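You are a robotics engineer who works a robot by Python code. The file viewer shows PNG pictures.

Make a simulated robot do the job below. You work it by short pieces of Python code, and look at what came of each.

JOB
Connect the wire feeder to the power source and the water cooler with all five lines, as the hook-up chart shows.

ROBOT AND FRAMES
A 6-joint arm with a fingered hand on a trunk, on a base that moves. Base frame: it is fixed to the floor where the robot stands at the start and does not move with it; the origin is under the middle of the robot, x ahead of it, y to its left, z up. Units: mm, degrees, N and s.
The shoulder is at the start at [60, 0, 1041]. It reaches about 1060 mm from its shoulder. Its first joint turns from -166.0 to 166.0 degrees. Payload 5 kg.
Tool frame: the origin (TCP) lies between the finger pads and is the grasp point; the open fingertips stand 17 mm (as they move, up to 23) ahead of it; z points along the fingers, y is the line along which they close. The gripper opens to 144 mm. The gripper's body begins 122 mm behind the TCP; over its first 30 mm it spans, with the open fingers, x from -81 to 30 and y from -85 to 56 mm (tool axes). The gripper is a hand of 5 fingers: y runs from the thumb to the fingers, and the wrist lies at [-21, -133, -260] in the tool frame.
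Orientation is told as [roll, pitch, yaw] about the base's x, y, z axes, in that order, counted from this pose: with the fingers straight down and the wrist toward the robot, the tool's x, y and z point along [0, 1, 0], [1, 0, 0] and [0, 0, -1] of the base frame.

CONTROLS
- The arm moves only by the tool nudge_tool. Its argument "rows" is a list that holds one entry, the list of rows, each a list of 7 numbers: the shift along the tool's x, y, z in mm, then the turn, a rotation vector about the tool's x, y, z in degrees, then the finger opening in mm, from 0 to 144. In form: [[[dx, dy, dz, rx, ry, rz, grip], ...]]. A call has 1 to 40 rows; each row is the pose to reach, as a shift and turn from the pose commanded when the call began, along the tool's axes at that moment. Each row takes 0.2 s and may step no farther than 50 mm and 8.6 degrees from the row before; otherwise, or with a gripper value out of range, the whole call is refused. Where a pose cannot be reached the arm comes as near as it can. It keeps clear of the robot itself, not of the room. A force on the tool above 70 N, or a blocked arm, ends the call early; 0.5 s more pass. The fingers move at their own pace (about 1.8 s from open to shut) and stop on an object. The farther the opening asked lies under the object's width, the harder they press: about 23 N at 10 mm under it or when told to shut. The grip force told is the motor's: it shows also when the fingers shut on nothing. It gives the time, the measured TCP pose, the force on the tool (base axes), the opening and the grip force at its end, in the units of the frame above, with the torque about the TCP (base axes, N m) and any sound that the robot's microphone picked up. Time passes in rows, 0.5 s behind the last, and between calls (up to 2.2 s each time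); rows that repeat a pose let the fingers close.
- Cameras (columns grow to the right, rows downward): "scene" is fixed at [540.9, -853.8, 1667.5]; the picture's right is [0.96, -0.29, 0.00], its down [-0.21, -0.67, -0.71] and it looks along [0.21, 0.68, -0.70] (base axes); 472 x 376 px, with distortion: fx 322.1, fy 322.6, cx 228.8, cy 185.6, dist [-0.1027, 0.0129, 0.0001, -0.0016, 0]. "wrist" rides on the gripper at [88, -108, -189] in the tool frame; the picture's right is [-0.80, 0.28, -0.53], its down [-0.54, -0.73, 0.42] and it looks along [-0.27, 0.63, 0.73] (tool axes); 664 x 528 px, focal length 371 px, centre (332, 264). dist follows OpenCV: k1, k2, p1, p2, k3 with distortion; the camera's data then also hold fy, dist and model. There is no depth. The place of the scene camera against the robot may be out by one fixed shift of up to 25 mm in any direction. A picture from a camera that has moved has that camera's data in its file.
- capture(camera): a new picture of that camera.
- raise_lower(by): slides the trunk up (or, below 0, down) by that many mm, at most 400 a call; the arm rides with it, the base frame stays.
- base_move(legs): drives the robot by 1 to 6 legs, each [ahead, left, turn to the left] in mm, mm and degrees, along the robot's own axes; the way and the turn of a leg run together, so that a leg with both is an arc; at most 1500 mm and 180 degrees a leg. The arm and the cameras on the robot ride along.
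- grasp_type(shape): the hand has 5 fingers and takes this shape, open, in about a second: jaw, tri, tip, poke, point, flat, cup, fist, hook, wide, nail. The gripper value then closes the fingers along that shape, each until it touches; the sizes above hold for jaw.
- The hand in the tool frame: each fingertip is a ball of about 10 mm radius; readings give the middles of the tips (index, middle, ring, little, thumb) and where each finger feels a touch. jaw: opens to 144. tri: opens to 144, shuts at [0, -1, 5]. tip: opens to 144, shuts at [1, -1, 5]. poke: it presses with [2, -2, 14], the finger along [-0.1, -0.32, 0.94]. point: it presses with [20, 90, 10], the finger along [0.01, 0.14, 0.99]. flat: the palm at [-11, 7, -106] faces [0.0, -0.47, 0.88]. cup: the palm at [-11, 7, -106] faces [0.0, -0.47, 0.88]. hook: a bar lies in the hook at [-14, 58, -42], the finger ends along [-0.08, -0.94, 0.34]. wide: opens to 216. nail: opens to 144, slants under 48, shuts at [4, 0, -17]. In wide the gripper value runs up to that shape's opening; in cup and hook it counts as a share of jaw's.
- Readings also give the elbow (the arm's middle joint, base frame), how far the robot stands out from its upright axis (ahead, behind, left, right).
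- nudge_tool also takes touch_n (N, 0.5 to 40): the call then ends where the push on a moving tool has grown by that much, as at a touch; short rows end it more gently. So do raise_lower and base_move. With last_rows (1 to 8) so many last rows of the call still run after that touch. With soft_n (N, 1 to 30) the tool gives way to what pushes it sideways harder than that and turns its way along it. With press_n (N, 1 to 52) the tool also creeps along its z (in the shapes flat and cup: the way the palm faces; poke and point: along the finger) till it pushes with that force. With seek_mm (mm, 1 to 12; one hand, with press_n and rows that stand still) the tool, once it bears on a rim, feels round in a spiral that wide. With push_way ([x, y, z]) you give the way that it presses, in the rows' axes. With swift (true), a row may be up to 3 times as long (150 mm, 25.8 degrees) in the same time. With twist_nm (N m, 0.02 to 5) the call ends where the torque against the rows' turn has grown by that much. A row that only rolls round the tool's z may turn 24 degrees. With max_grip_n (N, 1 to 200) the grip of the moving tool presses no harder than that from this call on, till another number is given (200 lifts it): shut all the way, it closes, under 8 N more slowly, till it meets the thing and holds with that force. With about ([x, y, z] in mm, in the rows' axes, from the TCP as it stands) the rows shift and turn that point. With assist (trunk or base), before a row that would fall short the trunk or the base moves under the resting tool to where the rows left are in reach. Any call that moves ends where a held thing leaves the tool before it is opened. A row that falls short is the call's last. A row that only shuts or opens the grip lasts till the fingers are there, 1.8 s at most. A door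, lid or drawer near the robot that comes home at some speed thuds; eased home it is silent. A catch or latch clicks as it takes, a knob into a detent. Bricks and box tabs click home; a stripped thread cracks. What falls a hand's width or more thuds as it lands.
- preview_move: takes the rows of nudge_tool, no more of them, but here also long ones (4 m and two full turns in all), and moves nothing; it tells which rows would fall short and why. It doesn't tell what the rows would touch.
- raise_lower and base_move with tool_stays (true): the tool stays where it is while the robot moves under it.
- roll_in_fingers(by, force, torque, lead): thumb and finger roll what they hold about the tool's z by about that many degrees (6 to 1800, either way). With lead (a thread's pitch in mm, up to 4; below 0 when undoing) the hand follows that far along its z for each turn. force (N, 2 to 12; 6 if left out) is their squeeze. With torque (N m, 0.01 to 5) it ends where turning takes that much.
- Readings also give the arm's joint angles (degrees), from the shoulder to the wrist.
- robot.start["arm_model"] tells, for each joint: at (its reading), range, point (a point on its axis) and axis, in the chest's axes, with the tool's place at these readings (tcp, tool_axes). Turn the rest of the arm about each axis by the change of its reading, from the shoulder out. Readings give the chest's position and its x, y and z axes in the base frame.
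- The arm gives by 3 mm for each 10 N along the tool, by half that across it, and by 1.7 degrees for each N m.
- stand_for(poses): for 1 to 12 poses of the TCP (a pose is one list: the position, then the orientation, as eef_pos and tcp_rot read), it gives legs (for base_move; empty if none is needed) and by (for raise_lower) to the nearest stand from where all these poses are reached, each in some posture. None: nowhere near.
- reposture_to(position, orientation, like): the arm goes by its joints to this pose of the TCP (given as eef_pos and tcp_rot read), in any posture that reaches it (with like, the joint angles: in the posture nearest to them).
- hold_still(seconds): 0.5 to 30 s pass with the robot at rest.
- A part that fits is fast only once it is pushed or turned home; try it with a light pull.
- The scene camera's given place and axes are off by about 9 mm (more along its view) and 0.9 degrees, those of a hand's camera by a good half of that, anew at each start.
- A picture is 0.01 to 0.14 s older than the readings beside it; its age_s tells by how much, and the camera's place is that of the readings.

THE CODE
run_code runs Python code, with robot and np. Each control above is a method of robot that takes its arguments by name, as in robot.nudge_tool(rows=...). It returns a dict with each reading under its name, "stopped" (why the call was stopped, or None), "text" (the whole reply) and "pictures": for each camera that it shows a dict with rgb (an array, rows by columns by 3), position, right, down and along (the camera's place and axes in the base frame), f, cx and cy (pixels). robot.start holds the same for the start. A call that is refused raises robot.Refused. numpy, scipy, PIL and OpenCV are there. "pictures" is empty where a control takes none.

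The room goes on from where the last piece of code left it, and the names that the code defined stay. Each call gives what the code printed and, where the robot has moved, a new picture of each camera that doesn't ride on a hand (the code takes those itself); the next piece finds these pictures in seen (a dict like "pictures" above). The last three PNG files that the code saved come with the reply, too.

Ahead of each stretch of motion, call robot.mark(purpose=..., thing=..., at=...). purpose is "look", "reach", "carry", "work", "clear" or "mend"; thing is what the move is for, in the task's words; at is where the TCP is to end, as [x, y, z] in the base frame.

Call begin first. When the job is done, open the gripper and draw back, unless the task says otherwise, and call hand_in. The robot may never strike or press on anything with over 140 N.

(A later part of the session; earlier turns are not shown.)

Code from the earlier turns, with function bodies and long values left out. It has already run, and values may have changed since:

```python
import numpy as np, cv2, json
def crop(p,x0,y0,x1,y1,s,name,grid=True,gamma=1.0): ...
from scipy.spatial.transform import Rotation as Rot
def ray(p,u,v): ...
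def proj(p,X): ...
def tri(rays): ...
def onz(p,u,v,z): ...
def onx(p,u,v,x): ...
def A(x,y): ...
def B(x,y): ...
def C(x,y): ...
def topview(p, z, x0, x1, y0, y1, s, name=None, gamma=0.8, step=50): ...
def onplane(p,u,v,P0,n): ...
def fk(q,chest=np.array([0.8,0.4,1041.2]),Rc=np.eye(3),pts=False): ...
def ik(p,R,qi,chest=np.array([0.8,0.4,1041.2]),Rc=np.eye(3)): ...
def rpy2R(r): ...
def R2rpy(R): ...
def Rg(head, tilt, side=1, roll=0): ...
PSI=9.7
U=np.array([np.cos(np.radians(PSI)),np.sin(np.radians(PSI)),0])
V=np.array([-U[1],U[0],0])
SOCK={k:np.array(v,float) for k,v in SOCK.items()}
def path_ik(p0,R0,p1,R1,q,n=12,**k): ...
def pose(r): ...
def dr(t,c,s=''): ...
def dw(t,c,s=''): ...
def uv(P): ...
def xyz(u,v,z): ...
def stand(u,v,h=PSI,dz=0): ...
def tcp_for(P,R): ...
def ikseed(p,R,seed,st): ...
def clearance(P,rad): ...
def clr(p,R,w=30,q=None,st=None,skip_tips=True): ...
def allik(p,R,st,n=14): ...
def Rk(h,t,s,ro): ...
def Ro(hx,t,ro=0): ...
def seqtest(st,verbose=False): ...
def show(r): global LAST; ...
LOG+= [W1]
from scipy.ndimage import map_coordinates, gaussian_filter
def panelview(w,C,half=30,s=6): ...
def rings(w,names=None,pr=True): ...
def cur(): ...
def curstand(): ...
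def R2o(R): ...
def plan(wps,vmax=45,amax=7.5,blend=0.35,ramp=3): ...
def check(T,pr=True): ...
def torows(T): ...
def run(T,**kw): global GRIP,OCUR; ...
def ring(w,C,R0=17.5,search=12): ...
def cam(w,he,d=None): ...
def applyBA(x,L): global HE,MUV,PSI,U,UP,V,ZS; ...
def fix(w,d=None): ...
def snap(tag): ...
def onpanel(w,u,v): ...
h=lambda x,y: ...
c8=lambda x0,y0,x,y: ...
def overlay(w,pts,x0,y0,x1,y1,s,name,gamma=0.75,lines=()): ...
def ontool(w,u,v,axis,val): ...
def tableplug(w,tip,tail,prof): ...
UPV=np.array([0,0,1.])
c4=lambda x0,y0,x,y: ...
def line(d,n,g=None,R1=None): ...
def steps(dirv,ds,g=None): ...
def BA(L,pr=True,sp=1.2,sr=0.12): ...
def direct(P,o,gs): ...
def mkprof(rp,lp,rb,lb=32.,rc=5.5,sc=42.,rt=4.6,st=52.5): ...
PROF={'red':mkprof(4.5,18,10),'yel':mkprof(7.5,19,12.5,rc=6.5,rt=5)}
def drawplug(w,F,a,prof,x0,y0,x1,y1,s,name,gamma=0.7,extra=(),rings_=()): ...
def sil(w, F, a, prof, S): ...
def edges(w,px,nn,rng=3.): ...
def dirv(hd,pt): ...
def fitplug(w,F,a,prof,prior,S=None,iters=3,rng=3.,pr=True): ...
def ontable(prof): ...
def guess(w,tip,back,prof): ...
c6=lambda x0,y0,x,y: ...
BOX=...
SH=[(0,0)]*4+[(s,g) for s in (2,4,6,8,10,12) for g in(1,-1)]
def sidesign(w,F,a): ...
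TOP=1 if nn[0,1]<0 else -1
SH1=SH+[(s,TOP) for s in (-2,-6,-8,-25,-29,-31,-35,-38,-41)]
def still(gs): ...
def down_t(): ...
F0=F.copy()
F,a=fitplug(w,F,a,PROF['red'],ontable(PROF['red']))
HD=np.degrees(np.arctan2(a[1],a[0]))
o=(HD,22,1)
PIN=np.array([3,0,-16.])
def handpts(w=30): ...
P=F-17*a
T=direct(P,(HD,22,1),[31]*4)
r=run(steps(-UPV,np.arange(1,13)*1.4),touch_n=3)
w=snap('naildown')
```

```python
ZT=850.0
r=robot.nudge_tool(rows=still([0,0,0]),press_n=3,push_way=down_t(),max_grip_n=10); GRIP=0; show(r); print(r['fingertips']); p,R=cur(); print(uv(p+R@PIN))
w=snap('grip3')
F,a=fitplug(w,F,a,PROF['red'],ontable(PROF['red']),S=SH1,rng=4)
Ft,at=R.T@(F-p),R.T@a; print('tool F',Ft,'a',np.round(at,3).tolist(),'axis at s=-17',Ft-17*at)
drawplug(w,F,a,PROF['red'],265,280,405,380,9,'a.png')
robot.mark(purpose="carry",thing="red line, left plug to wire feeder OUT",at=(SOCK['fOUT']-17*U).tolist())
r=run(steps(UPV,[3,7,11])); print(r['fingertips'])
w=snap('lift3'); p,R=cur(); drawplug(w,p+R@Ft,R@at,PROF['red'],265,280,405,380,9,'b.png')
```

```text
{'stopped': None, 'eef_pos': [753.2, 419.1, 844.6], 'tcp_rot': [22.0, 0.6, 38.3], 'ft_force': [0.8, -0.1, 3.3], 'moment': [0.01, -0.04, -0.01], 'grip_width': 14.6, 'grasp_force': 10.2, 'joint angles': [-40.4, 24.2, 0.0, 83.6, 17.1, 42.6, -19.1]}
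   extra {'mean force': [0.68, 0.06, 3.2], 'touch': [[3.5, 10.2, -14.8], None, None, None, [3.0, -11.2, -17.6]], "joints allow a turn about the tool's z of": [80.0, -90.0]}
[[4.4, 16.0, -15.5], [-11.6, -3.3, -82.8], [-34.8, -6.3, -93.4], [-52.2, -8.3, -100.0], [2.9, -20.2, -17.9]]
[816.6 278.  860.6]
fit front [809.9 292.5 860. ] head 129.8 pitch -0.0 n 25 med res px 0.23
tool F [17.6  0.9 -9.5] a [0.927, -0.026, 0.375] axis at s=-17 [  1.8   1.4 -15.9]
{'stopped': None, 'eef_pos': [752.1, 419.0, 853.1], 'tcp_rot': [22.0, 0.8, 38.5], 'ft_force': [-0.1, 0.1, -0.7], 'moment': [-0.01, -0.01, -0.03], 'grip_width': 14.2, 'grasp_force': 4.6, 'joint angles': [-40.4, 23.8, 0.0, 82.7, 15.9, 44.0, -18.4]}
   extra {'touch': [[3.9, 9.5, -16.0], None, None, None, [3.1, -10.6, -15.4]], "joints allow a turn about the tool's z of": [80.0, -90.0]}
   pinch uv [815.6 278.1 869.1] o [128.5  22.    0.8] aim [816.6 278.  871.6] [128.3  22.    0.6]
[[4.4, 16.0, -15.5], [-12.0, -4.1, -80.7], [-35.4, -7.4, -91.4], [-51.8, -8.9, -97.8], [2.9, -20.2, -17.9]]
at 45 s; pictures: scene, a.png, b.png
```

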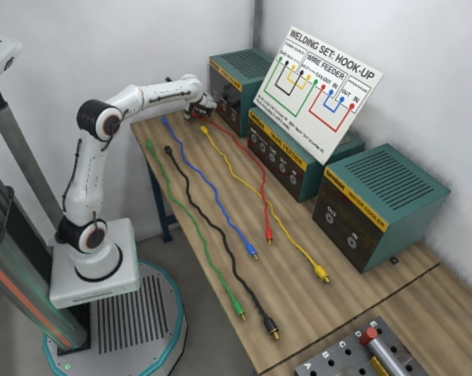

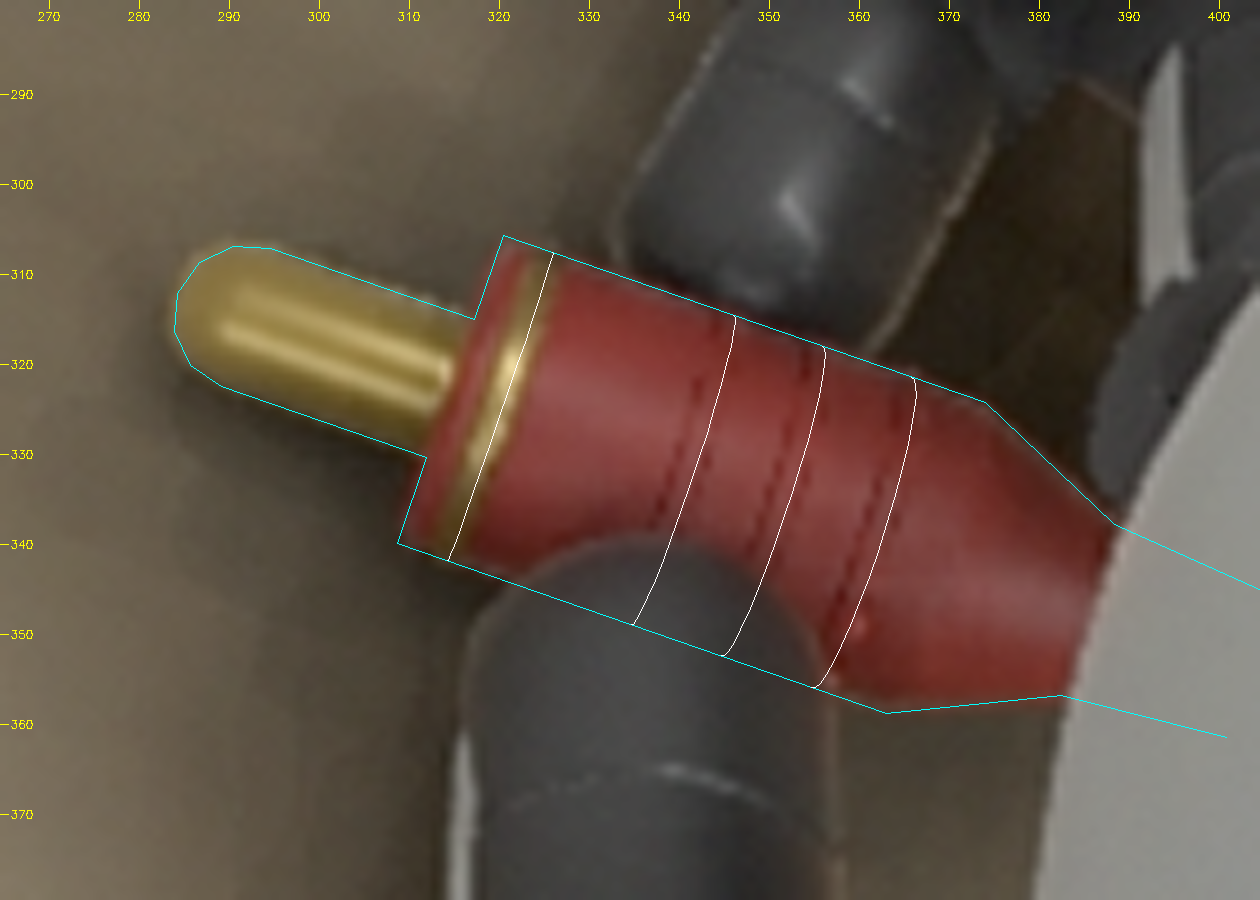

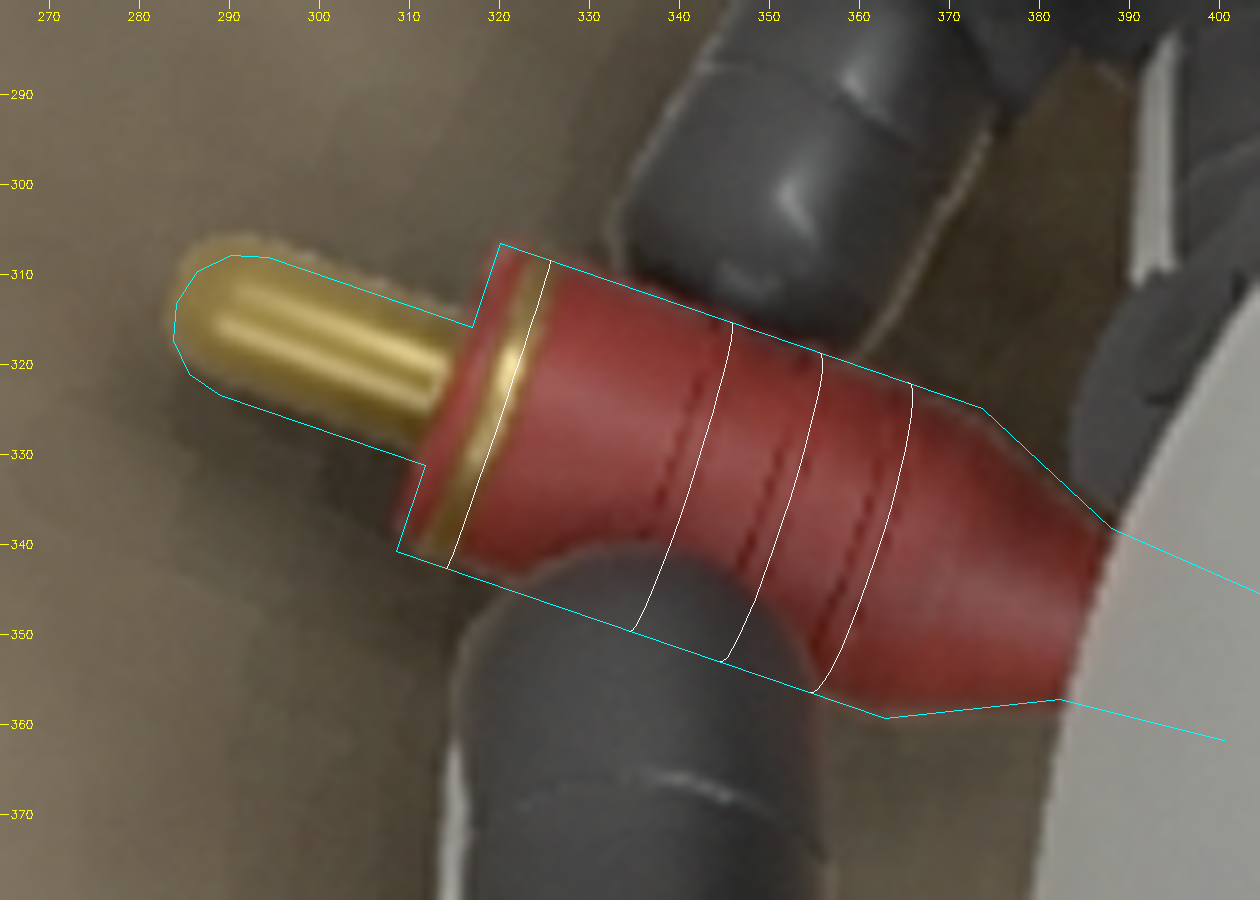

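```python
r=run(steps(UPV,[2,5,9,14,20,26]),max_grip_n=200); print(r['fingertips'])
w=snap('lift4'); p,R=cur(); drawplug(w,p+R@Ft,R@at,PROF['red'],265,280,405,380,9,'b.png')
```

```text
{'stopped': None, 'eef_pos': [752.6, 418.3, 879.5], 'tcp_rot': [21.8, 1.1, 38.3], 'ft_force': [0.4, -0.3, -0.2], 'moment': [0.0, 0.02, -0.02], 'grip_width': 13.6, 'grasp_force': 10.1, 'joint angles': [-40.4, 23.3, 0.0, 79.7, 12.3, 48.0, -16.6]}
   extra {'touch': [[4.3, 8.1, -16.0], None, None, None, [3.7, -11.2, -16.9]], "joints allow a turn about the tool's z of": [80.0, -80.0]}
   pinch uv [816.  277.4 895.5] o [128.3  21.8   1.1] aim [815.6 278.1 895.1] [128.5  22.    0.8]
[[4.4, 16.0, -15.5], [-11.5, -4.4, -83.4], [-36.0, -7.8, -91.6], [-52.6, -8.0, -99.9], [2.9, -20.2, -17.9]]
at 47 s; pictures: scene, b.png
```

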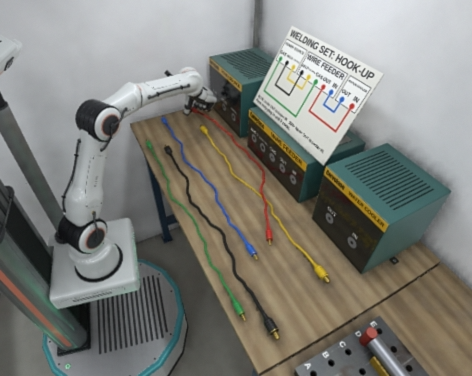

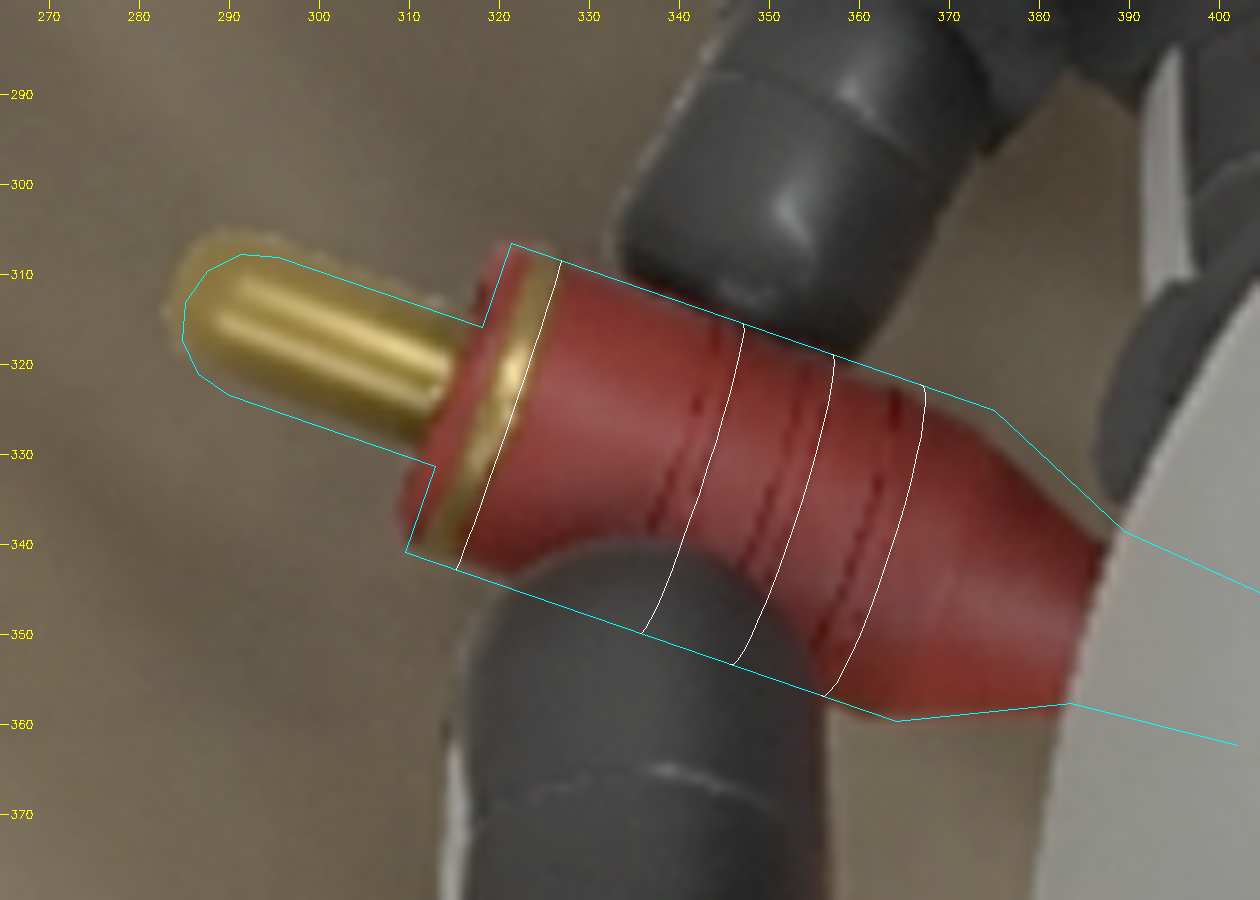

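```python
def rawR(w):
    Rc=np.stack([w['raw'][k] for k in ('right','down','along')],1); uu,_,vv=np.linalg.svd(Rc); return uu@vv
TC=np.median([pose(w['r'])[1].T@(w['raw']['position']-pose(w['r'])[0]) for w in LOG],0)
RCT=Rot.from_matrix([pose(w['r'])[1].T@rawR(w) for w in LOG]).mean().as_matrix(); print(TC)
def toolof(w):
    # tool pose that goes with the (corrected) camera pose of this picture
    Rn=np.stack([w['right'],w['down'],w['along']],1); Rc=Rn@Rot.from_rotvec(np.radians(HE[3:6])).as_matrix().T
    R=Rc@RCT.T; return w['position']-Rc@HE[:3]-R@TC,R
T=plan([(xyz(795,215,965),(90,22,0),0),(xyz(800,-40,975),(30,22,0),0),(xyz(UP-18-15-42,SOCK['fOUT']@V,ZS),(PSI,20,0),0)],vmax=38,amax=7); check(T)
r=run(T); print(r['fingertips'])
w=snap('preOUT'); rings(w); p,R=toolof(w); drawplug(w,p+R@Ft,R@at,PROF['red'],170,240,400,400,6,'b.png',rings_=[SOCK['fOUT']]); crop(w,0,0,664,528,2,'a.png',gamma=0.7)
```

```text
[  87.4 -108.2 -188.8]
rows 23 maxstep 13 err 0.0 q5min 42 clear (32.0, 'PS', 15) qend [-15.   9.  94. -65.  78.  93.]
{'stopped': None, 'eef_pos': [896.7, -118.5, 904.9], 'tcp_rot': [19.8, -0.1, -79.9], 'ft_force': [-0.8, 0.4, 0.1], 'moment': [0.0, -0.03, -0.05], 'grip_width': 12.7, 'grasp_force': 21.4, 'joint angles': [-14.6, 9.5, 0.0, 94.7, -64.9, 78.3, 93.5]}
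   extra {'touch': [[4.6, 9.2, -15.3], None, None, None, [4.8, -11.4, -16.0]], "joints allow a turn about the tool's z of": [140.0, -60.0]}
   pinch uv [ 859.5 -273.7  921. ] o [10.1 19.8 -0.1] aim [ 859.2 -272.4  920.9] [10.1 20.   0. ]
[[4.9, 15.3, -16.5], [-11.4, -2.6, -82.5], [-35.7, -6.5, -93.7], [-52.6, -8.0, -99.9], [5.3, -18.7, -18.4]]
at 53 s; pictures: scene, b.png, a.png
```

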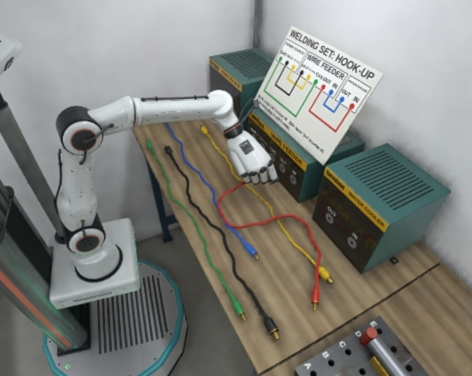

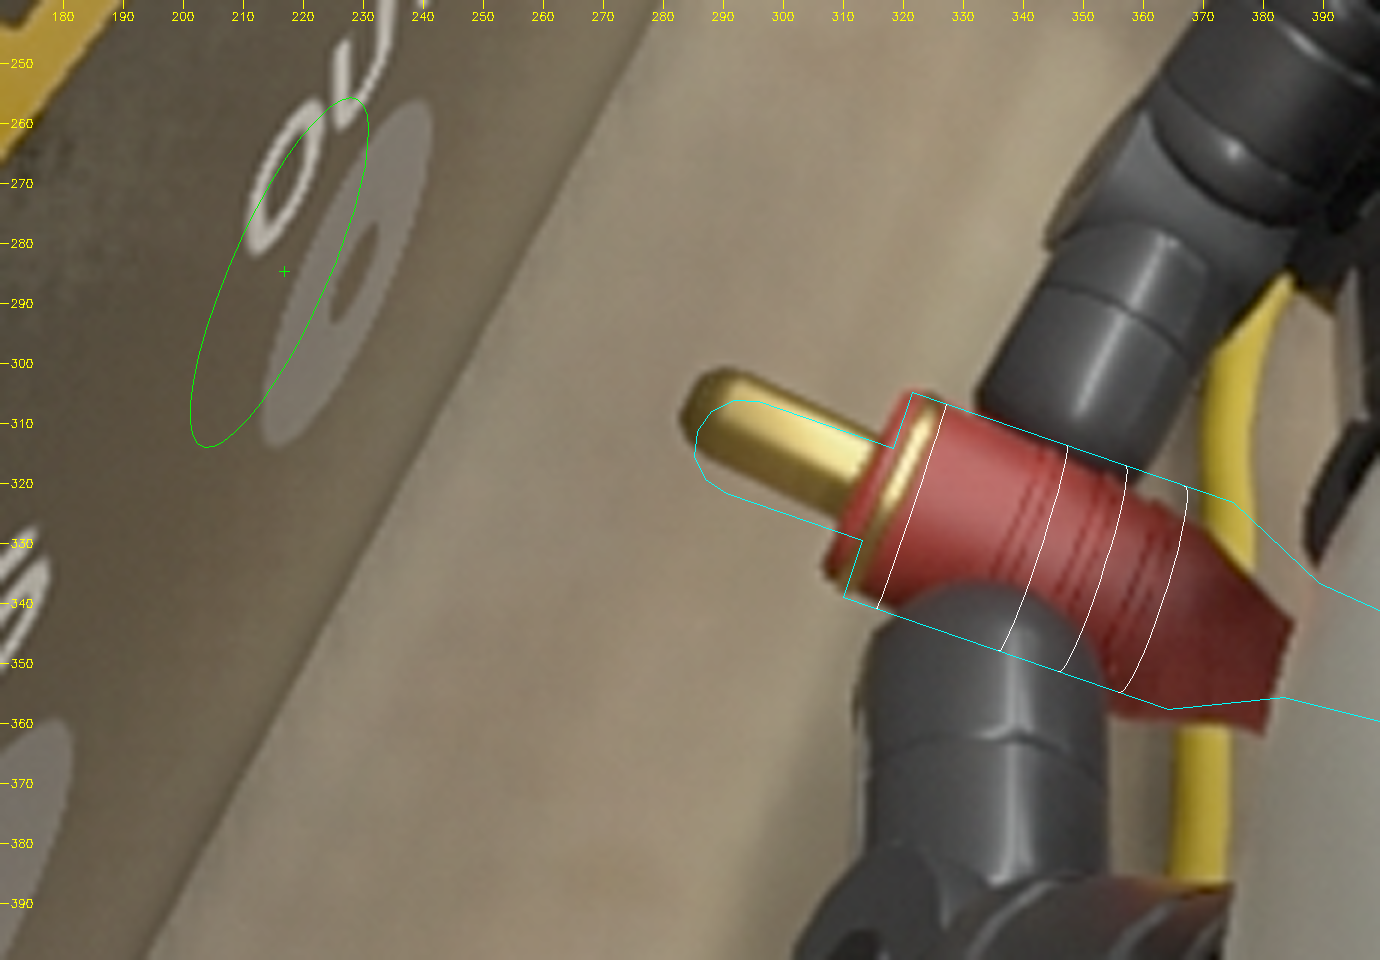

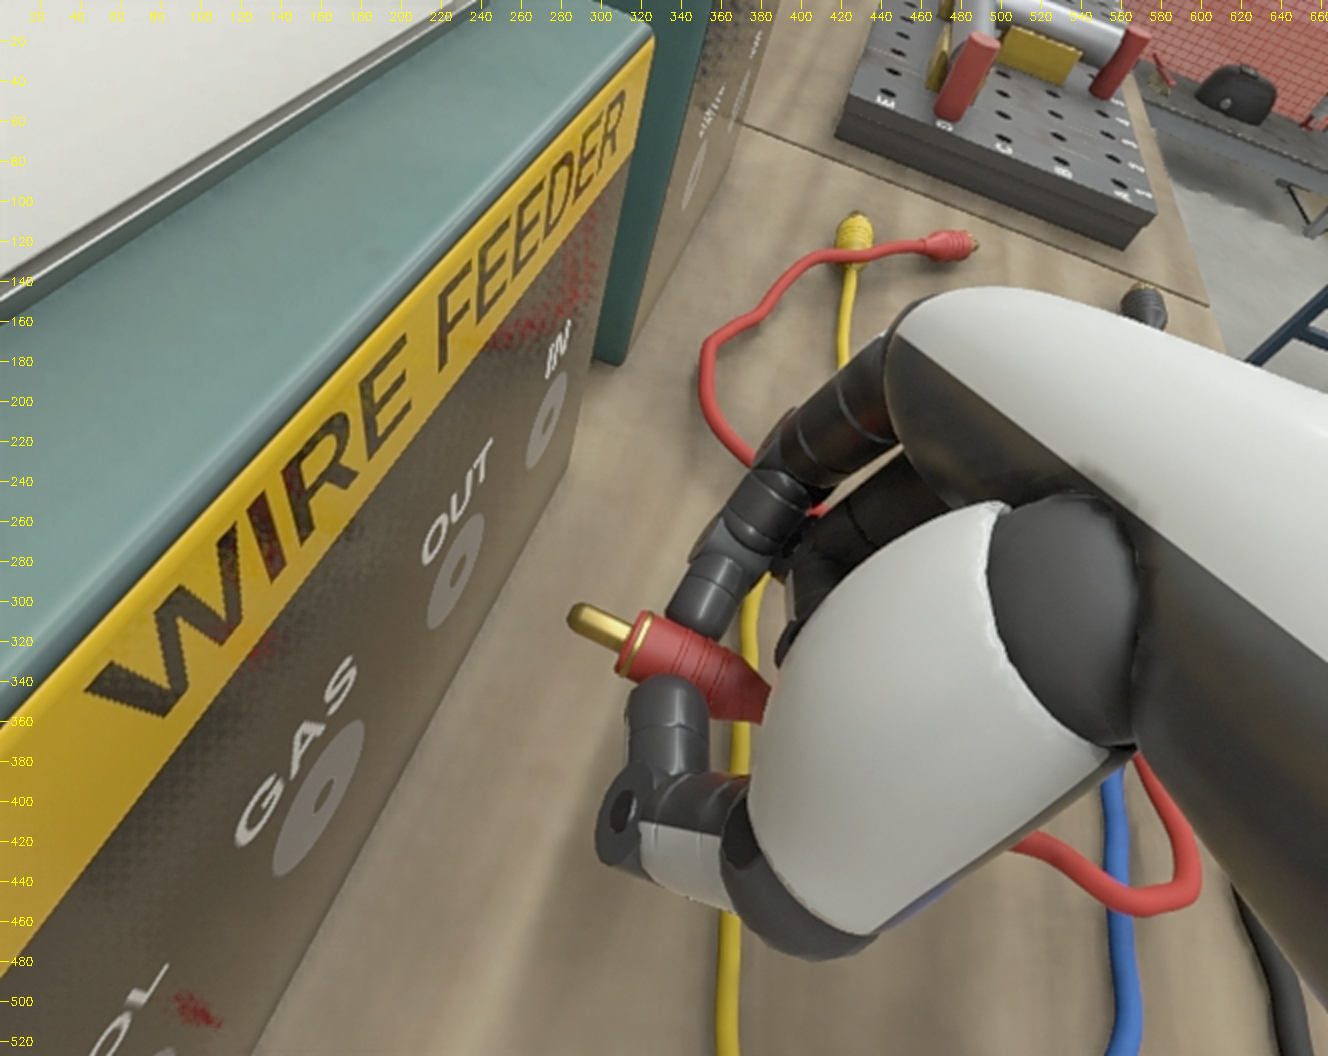

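```python
def ring_at(w,k,px):
    C=onz(w,*px,ZS); x=ring(w,C,search=4.5)
    if x: w.setdefault('rings',{})[k]=x; print(' ',k,x['px'],uv(x['C']),'R %.2f rms %.2f n %d'%(x['R'],x['rms'],x['n']))
w['rings']={}
for k,px in {'fOUT':h(456,570),'fGAS':h(319,797),'fIN':h(546,420)}.items(): ring_at(w,k,px)
ZT=850.0
x,L=BA(LOG); applyBA(x,L)
p,R=toolof(w); drawplug(w,p+R@Ft,R@at,PROF['red'],170,240,400,400,6,'b.png',rings_=[SOCK['fOUT']])
S=robot.capture(camera="scene")['pictures']['scene']; crop(S,190,130,380,340,6,'c.png')
```

```text
fOUT [228.  284.9] [ 929.1 -275.7  919.6] R 17.58 rms 0.20 n 70
  fGAS [160.6 397.1] [ 929.2 -209.2  919.3] R 17.62 rms 0.11 n 72
  fIN [273.  209.9] [ 929.2 -342.8  919.3] R 17.55 rms 0.21 n 69
he [-2.1, 2.93, 9.8, -0.04, 0.11, 0.13] sd [1.04, 1.13, 2.49, 0.14, 0.11, 0.11]
u,psi,z,R [931.53, 10.0, 920.44, 17.23] [1.3, 0.13, 0.71, 0.08]
v [ 277.6  184.5   94.5  -75.4 -140.6 -205.6 -270.8 -336.  -526.3 -626.4] cost 34 581 tips [ 2.  -2.2  1.9 -3.3  2.8 -1.1]
   tip [-0.89, -0.28, -0.27, -0.07, 0.04, -0.01]
   base [-0.66, -0.69, -0.35, -0.02, -0.02, -0.04]
   trunk [0.1, 0.5, 0.2, 0.0, -0.04, 0.04]
   preRedL [-0.39, -0.07, -0.83, -0.02, 0.03, 0.01]
   aboveRedL [0.47, 0.08, 0.37, 0.0, -0.03, 0.01]
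   preOUT [1.54, 0.43, -0.85, 0.12, -0.12, 0.0]
at 55 s; pictures: b.png, c.png
```

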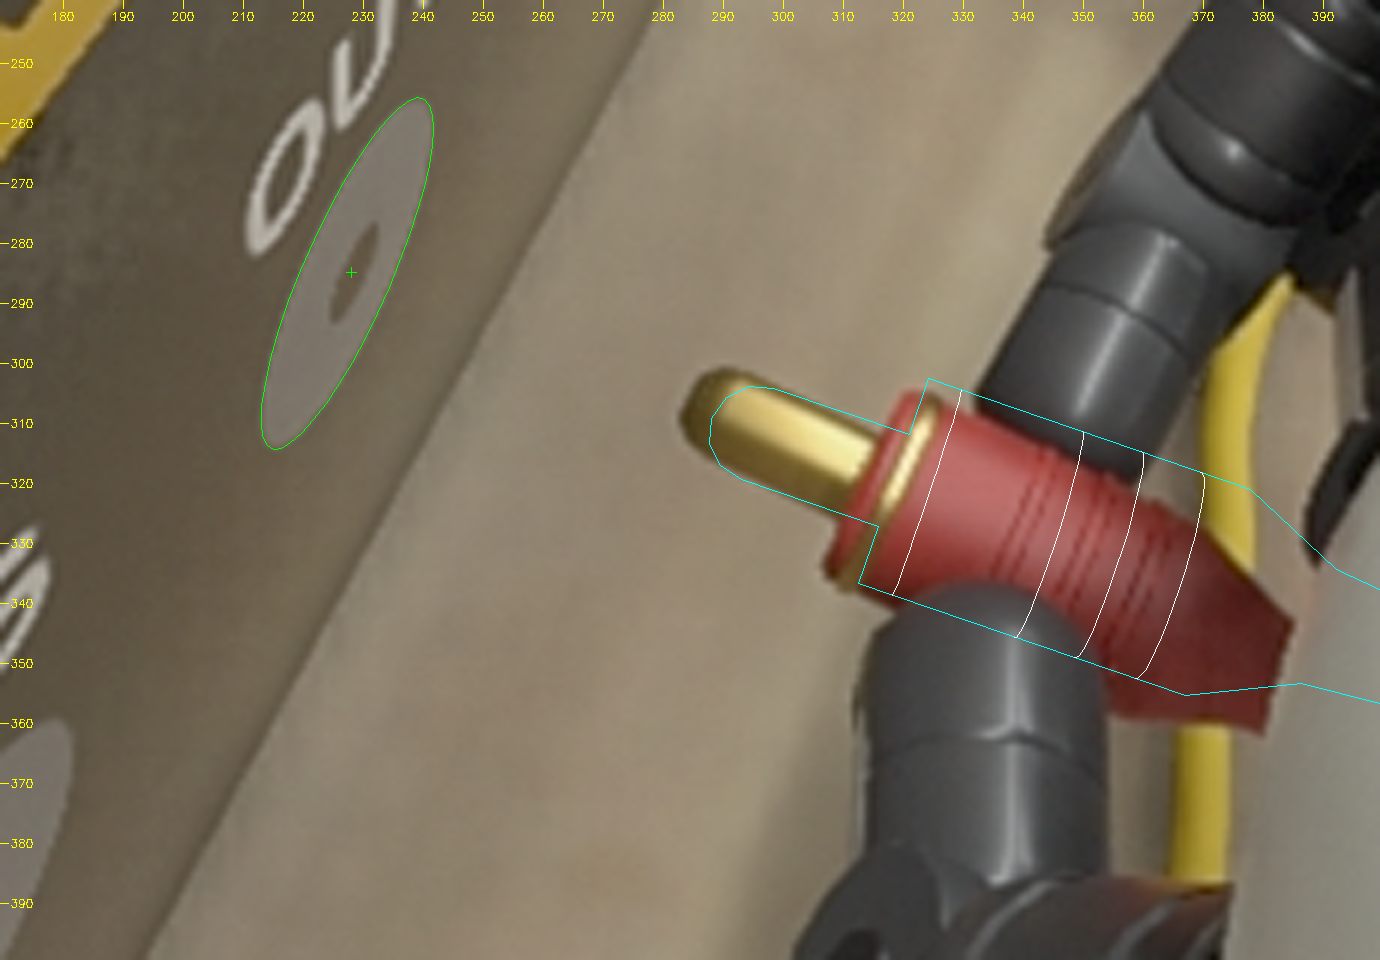

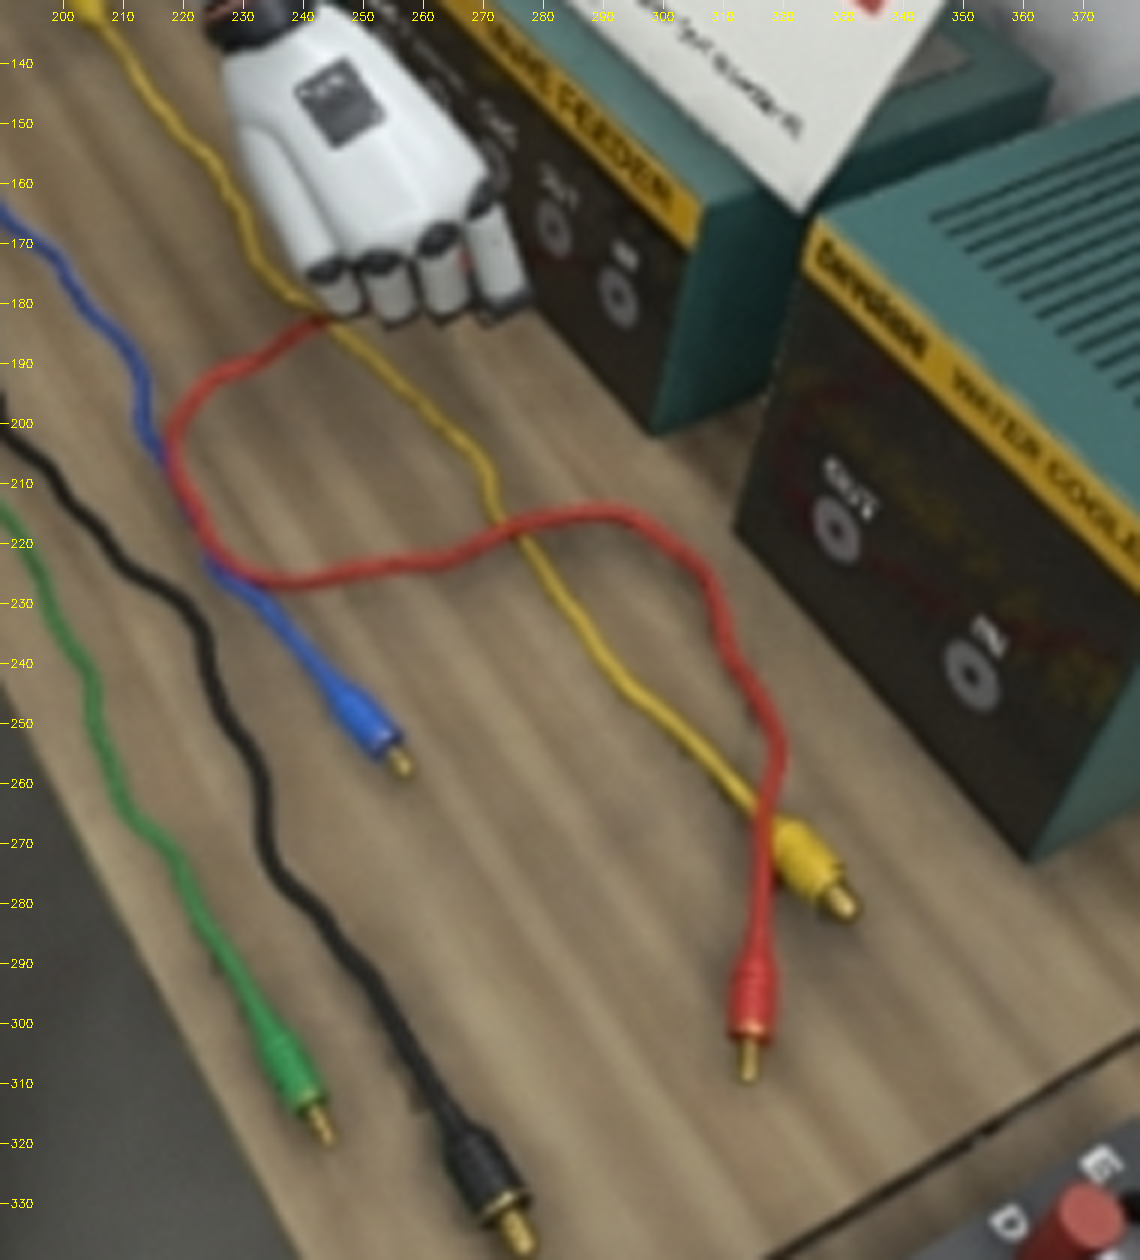

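```python
from scipy.ndimage import gaussian_filter1d
def ribangle(w,F,a,prof,s0=-30,s1=-1.0,th0=35,th1=160,pr=False,ds=np.arange(-25,25.1,1)):
    g=np.log(w['rgb'].astype(float)[...,1]+12)+0.5*np.log(w['rgb'].astype(float)[...,0]+12); rb=prof[5,1]; C=F-16*a
    d=C-w['position']; n=np.cross(a,d); n/=np.linalg.norm(n)
    if (proj(w,C+n)-proj(w,C))[1]>0: n=-n   # n points up in the picture; theta=0 is the upper edge
    ss=np.arange(s0,s1,0.2); th=np.radians(np.arange(180-th1,180-th0,4)); sc=[]
    for de in ds:
        aa=Rot.from_rotvec(n*np.radians(de)).apply(a); m=np.cross(aa,n); m=m*(-np.sign(m@d))
        P=C+(ss+16)[None,:,None]*aa+rb*(np.cos(th)[:,None,None]*n+np.sin(th)[:,None,None]*m)
        q=proj(w,P.reshape(-1,3)); I=map_coordinates(g,[q[:,1],q[:,0]],order=3,prefilter=False).reshape(P.shape[:2])
        I=I-gaussian_filter1d(I,7,axis=1); I/=np.sqrt(gaussian_filter1d(I**2,20,axis=1))+0.01; sc.append((I.mean(0)**2).sum()/(I**2).mean(0).sum())
    sc=gaussian_filter1d(np.array(sc),1.5); k=sc.argmax()
    if pr: print(np.round(sc[::3],2).tolist())
    return float(ds[k]),round(sc[k],2),Rot.from_rotvec(n*np.radians(ds[k])).apply(a)
byt={x['tag']:x for x in LOG}
for tag,g_ in [('sweep',((278.7,333.8),(356,336))),('sweep2',((253.5,341.5),(366,340))),('naildown',((282,314),(380,349))),('grip3',((283.5,313),(380,346)))]:
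    ww=byt[tag]; F_,a_=guess(ww,*g_,PROF['red']); F_,a_=fitplug(ww,F_,a_,PROF['red'],ontable(PROF['red']),S=SH1 if tag=='grip3' else None); print(tag,ribangle(ww,F_,a_,PROF['red'],th0=60)[:2],ribangle(ww,F_,a_,PROF['red'])[:2])
p,R=toolof(ww); Ft,at=R.T@(F_-p),R.T@a_; PA=Ft-15*at; print('grasp: F',Ft,'a',np.round(at,3).tolist(),'PA',PA)
def inhand(w,Ft,at,PA,prof,S,ysd=4,apri=None,rng=6,asd=2.0):
    p,R=toolof(w); a0=R@at; Pw=p+R@PA
    def prior(F,a):
        e=(Pw-F)-((Pw-F)@a)*a; out=[*(e/0.8),np.degrees((R.T@a)[1]-at[1])/ysd]
        if apri is not None:
            d=Pw-w['position']; d/=np.linalg.norm(d); out.append(np.degrees((a-apri)@d)/asd)
        else: out+=[*(np.degrees(a-a0)/15)]
        return np.array(out)
    F,a=fitplug(w,p+R@Ft,a0,prof,prior,S=S,rng=rng,iters=4)
    return F,a
p,R=toolof(w); F,a=inhand(w,Ft,at,PA,PROF['red'],SH1,rng=7); de,sc,a2=ribangle(w,F,a,PROF['red'],th0=55,pr=True); print(de,sc)
F,a=inhand(w,R.T@(F-p),at,PA,PROF['red'],SH1,apri=a2,rng=5)
print('tool F',R.T@(F-p),'a',np.round(R.T@a,3).tolist()); print(ribangle(w,F,a,PROF['red'],th0=55)[:2])
drawplug(w,F,a,PROF['red'],270,285,400,375,10,'b.png')
```

```text
fit front [845.9 306.3 860. ] head 122.7 pitch 0.0 n 30 med res px 0.29
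sweep (-2.0, np.float64(0.59)) (-2.0, np.float64(0.57))
fit front [803.7 289.8 860. ] head 130.4 pitch 0.0 n 30 med res px 0.49
sweep2 (-1.0, np.float64(0.74)) (-1.0, np.float64(0.74))
fit front [805.2 293.2 860. ] head 129.1 pitch 0.0 n 30 med res px 0.38
naildown (5.0, np.float64(0.52)) (2.0, np.float64(0.53))
fit front [807.4 293.5 860. ] head 129.5 pitch -0.0 n 25 med res px 0.22
grip3 (-1.0, np.float64(0.63)) (-1.0, np.float64(0.5))
grasp: F [18.9 -2.  -9.3] a [0.927, -0.018, 0.374] PA [  5.   -1.7 -14.9]
fit front [ 881.3 -272.5  916. ] head 0.0 pitch -7.5 n 25 med res px 0.16
[0.22, 0.23, 0.25, 0.27, 0.3, 0.33, 0.35, 0.36, 0.38, 0.41, 0.46, 0.51, 0.55, 0.56, 0.52, 0.46, 0.41]
13.0 0.56
fit front [ 880.5 -270.8  919.1] head 6.4 pitch 3.4 n 25 med res px 0.21
tool F [20.4 -0.8 -9.5] a [0.956, 0.064, 0.285]
(0.0, np.float64(0.55))
at 55 s; pictures: b.png
```

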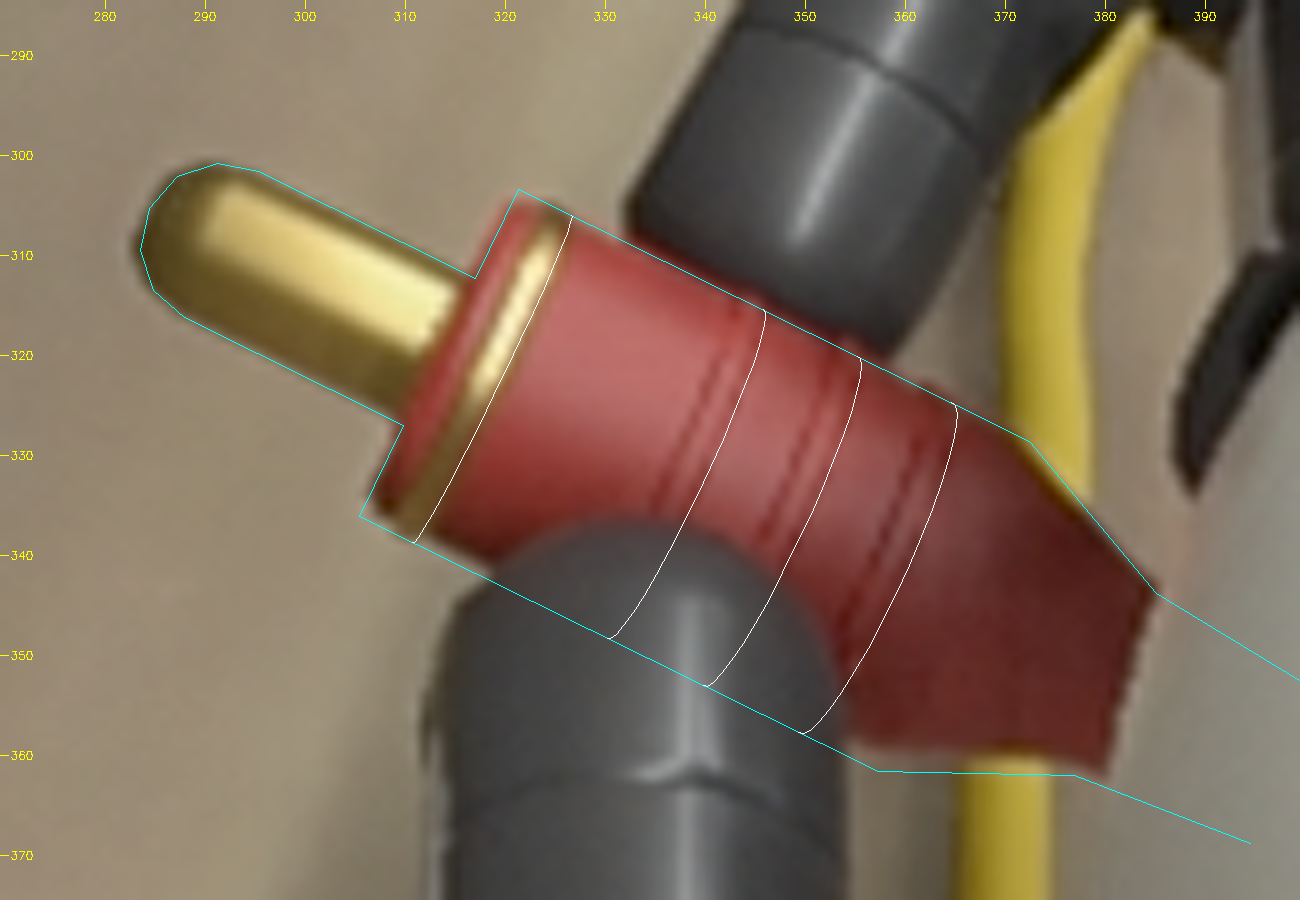

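```python
def alignmove(w,F,a,prof,S,gap,n=None,g=None,keepdir=False):
    p,R=toolof(w); ax=np.cross(a,U); Ra=Rot.from_rotvec(ax/np.linalg.norm(ax)*np.arcsin(np.linalg.norm(ax))).as_matrix()
    if keepdir: Ra=np.eye(3)
    tip=F+a*prof[0,0]; Rd=Ra@R; pd=S-gap*U-Ra@(tip-p)
    pc,Rc=cur(); p1=pc+Rc@(R.T@(pd-p)); R1=Rc@(R.T@Rd)
    print('tip now rel socket (u,v,z)',uv(tip-S),'turn',round(np.degrees(np.arcsin(np.linalg.norm(ax))),1))
    return p1,R1
def goto(p1,R1,g=None,vmax=18,amax=4):
    p,R=cur(); g=GRIP if g is None else g; rv=Rot.from_matrix(R1@R.T).as_rotvec(); L=max(np.linalg.norm(p1-p)/vmax,np.degrees(np.linalg.norm(rv))/amax); n=max(1,int(np.ceil(L*1.4)))
    T=[]
    for i in range(1,n+1):
        s=i/n; s=s*s*(3-2*s) if n>2 else s; RR=Rot.from_rotvec(rv*s).as_matrix()@R; T.append((p+(p1-p)*s,RR,g,R2o(RR)))
    return T
def measure(w,Ft,at,PA,prof,S,th0=55,rng=5):
    p,R=toolof(w); F,a=inhand(w,Ft,at,PA,prof,S,apri=R@at,rng=rng,asd=0.3); de,sc,a2=ribangle(w,F,a,prof,th0=th0)
    F,a=inhand(w,R.T@(F-p),R.T@a,PA,prof,S,apri=a2,rng=3,asd=0.3); print('rib',de,sc,'tool F',R.T@(F-p),'a',np.round(R.T@a,3).tolist()); return F,a,R.T@(F-p),R.T@a
p,R=toolof(w); F,a,Ft,at=measure(w,R.T@(F-p),R.T@a,PA,PROF['red'],SH1)
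p1,R1=alignmove(w,F,a,PROF['red'],SOCK['fOUT'],6)
BOX.update({k:([UP]+BOX[k][0][1:],BOX[k][1]) for k in ('feeder','PS','cooler')})
T=goto(p1,R1); check(T); r=run(T)
w=snap('atOUT'); w['rings']={}
for k in ('fOUT','fGAS','fIN'): ring_at(w,k,proj(w,SOCK[k]))
F,a,Ft,at=measure(w,Ft,at,PA,PROF['red'],SH1)
drawplug(w,F,a,PROF['red'],230,250,400,380,8,'b.png',rings_=[SOCK['fOUT']]); crop(w,0,0,664,528,2,'a.png',gamma=0.7)
```

```text
fit front [ 880.5 -270.8  919.1] head 6.4 pitch 3.4 n 25 med res px 0.20
fit front [ 880.5 -270.6  919.3] head 6.9 pitch 4.2 n 25 med res px 0.21
rib 1.0 0.55 tool F [20.4 -1.  -9.8] a [0.961, 0.056, 0.271]
tip now rel socket (u,v,z) [-33.1  -0.8   0.2] turn 5.2
rows 3 maxstep 5 err 0.0 q5min 79 clear (33.0, 'feeder', 5) qend [-13.  15.  86. -63.  82.  83.]
{'stopped': None, 'eef_pos': [922.8, -113.3, 904.9], 'tcp_rot': [15.5, 0.3, -77.0], 'ft_force': [0.4, 0.2, -0.6], 'moment': [0.0, 0.03, -0.05], 'grip_width': 12.0, 'grasp_force': 14.2, 'joint angles': [-13.6, 15.4, 0.0, 85.7, -63.3, 81.8, 83.7]}
   extra {'touch': [[6.1, 7.6, -14.9], None, None, None, [5.3, -10.3, -15.6]], "joints allow a turn about the tool's z of": [70.0, -60.0]}
   pinch uv [ 887.7 -271.9  921.1] o [13.  15.5  0.3] aim [ 887.1 -273.5  923.4] [13.2 15.6  0. ]
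  fGAS [208.  410.1] [ 931.5 -205.   923. ] R 12.60 rms 0.64 n 18
fit front [ 905.7 -271.2  917.7] head 8.2 pitch 0.9 n 25 med res px 0.27
fit front [ 905.7 -271.4  917.4] head 7.1 pitch -0.8 n 25 med res px 0.24
rib -2.0 0.47 tool F [20.   0.  -7.8] a [0.954, 0.102, 0.283]
at 57 s; pictures: scene, b.png, a.png
```

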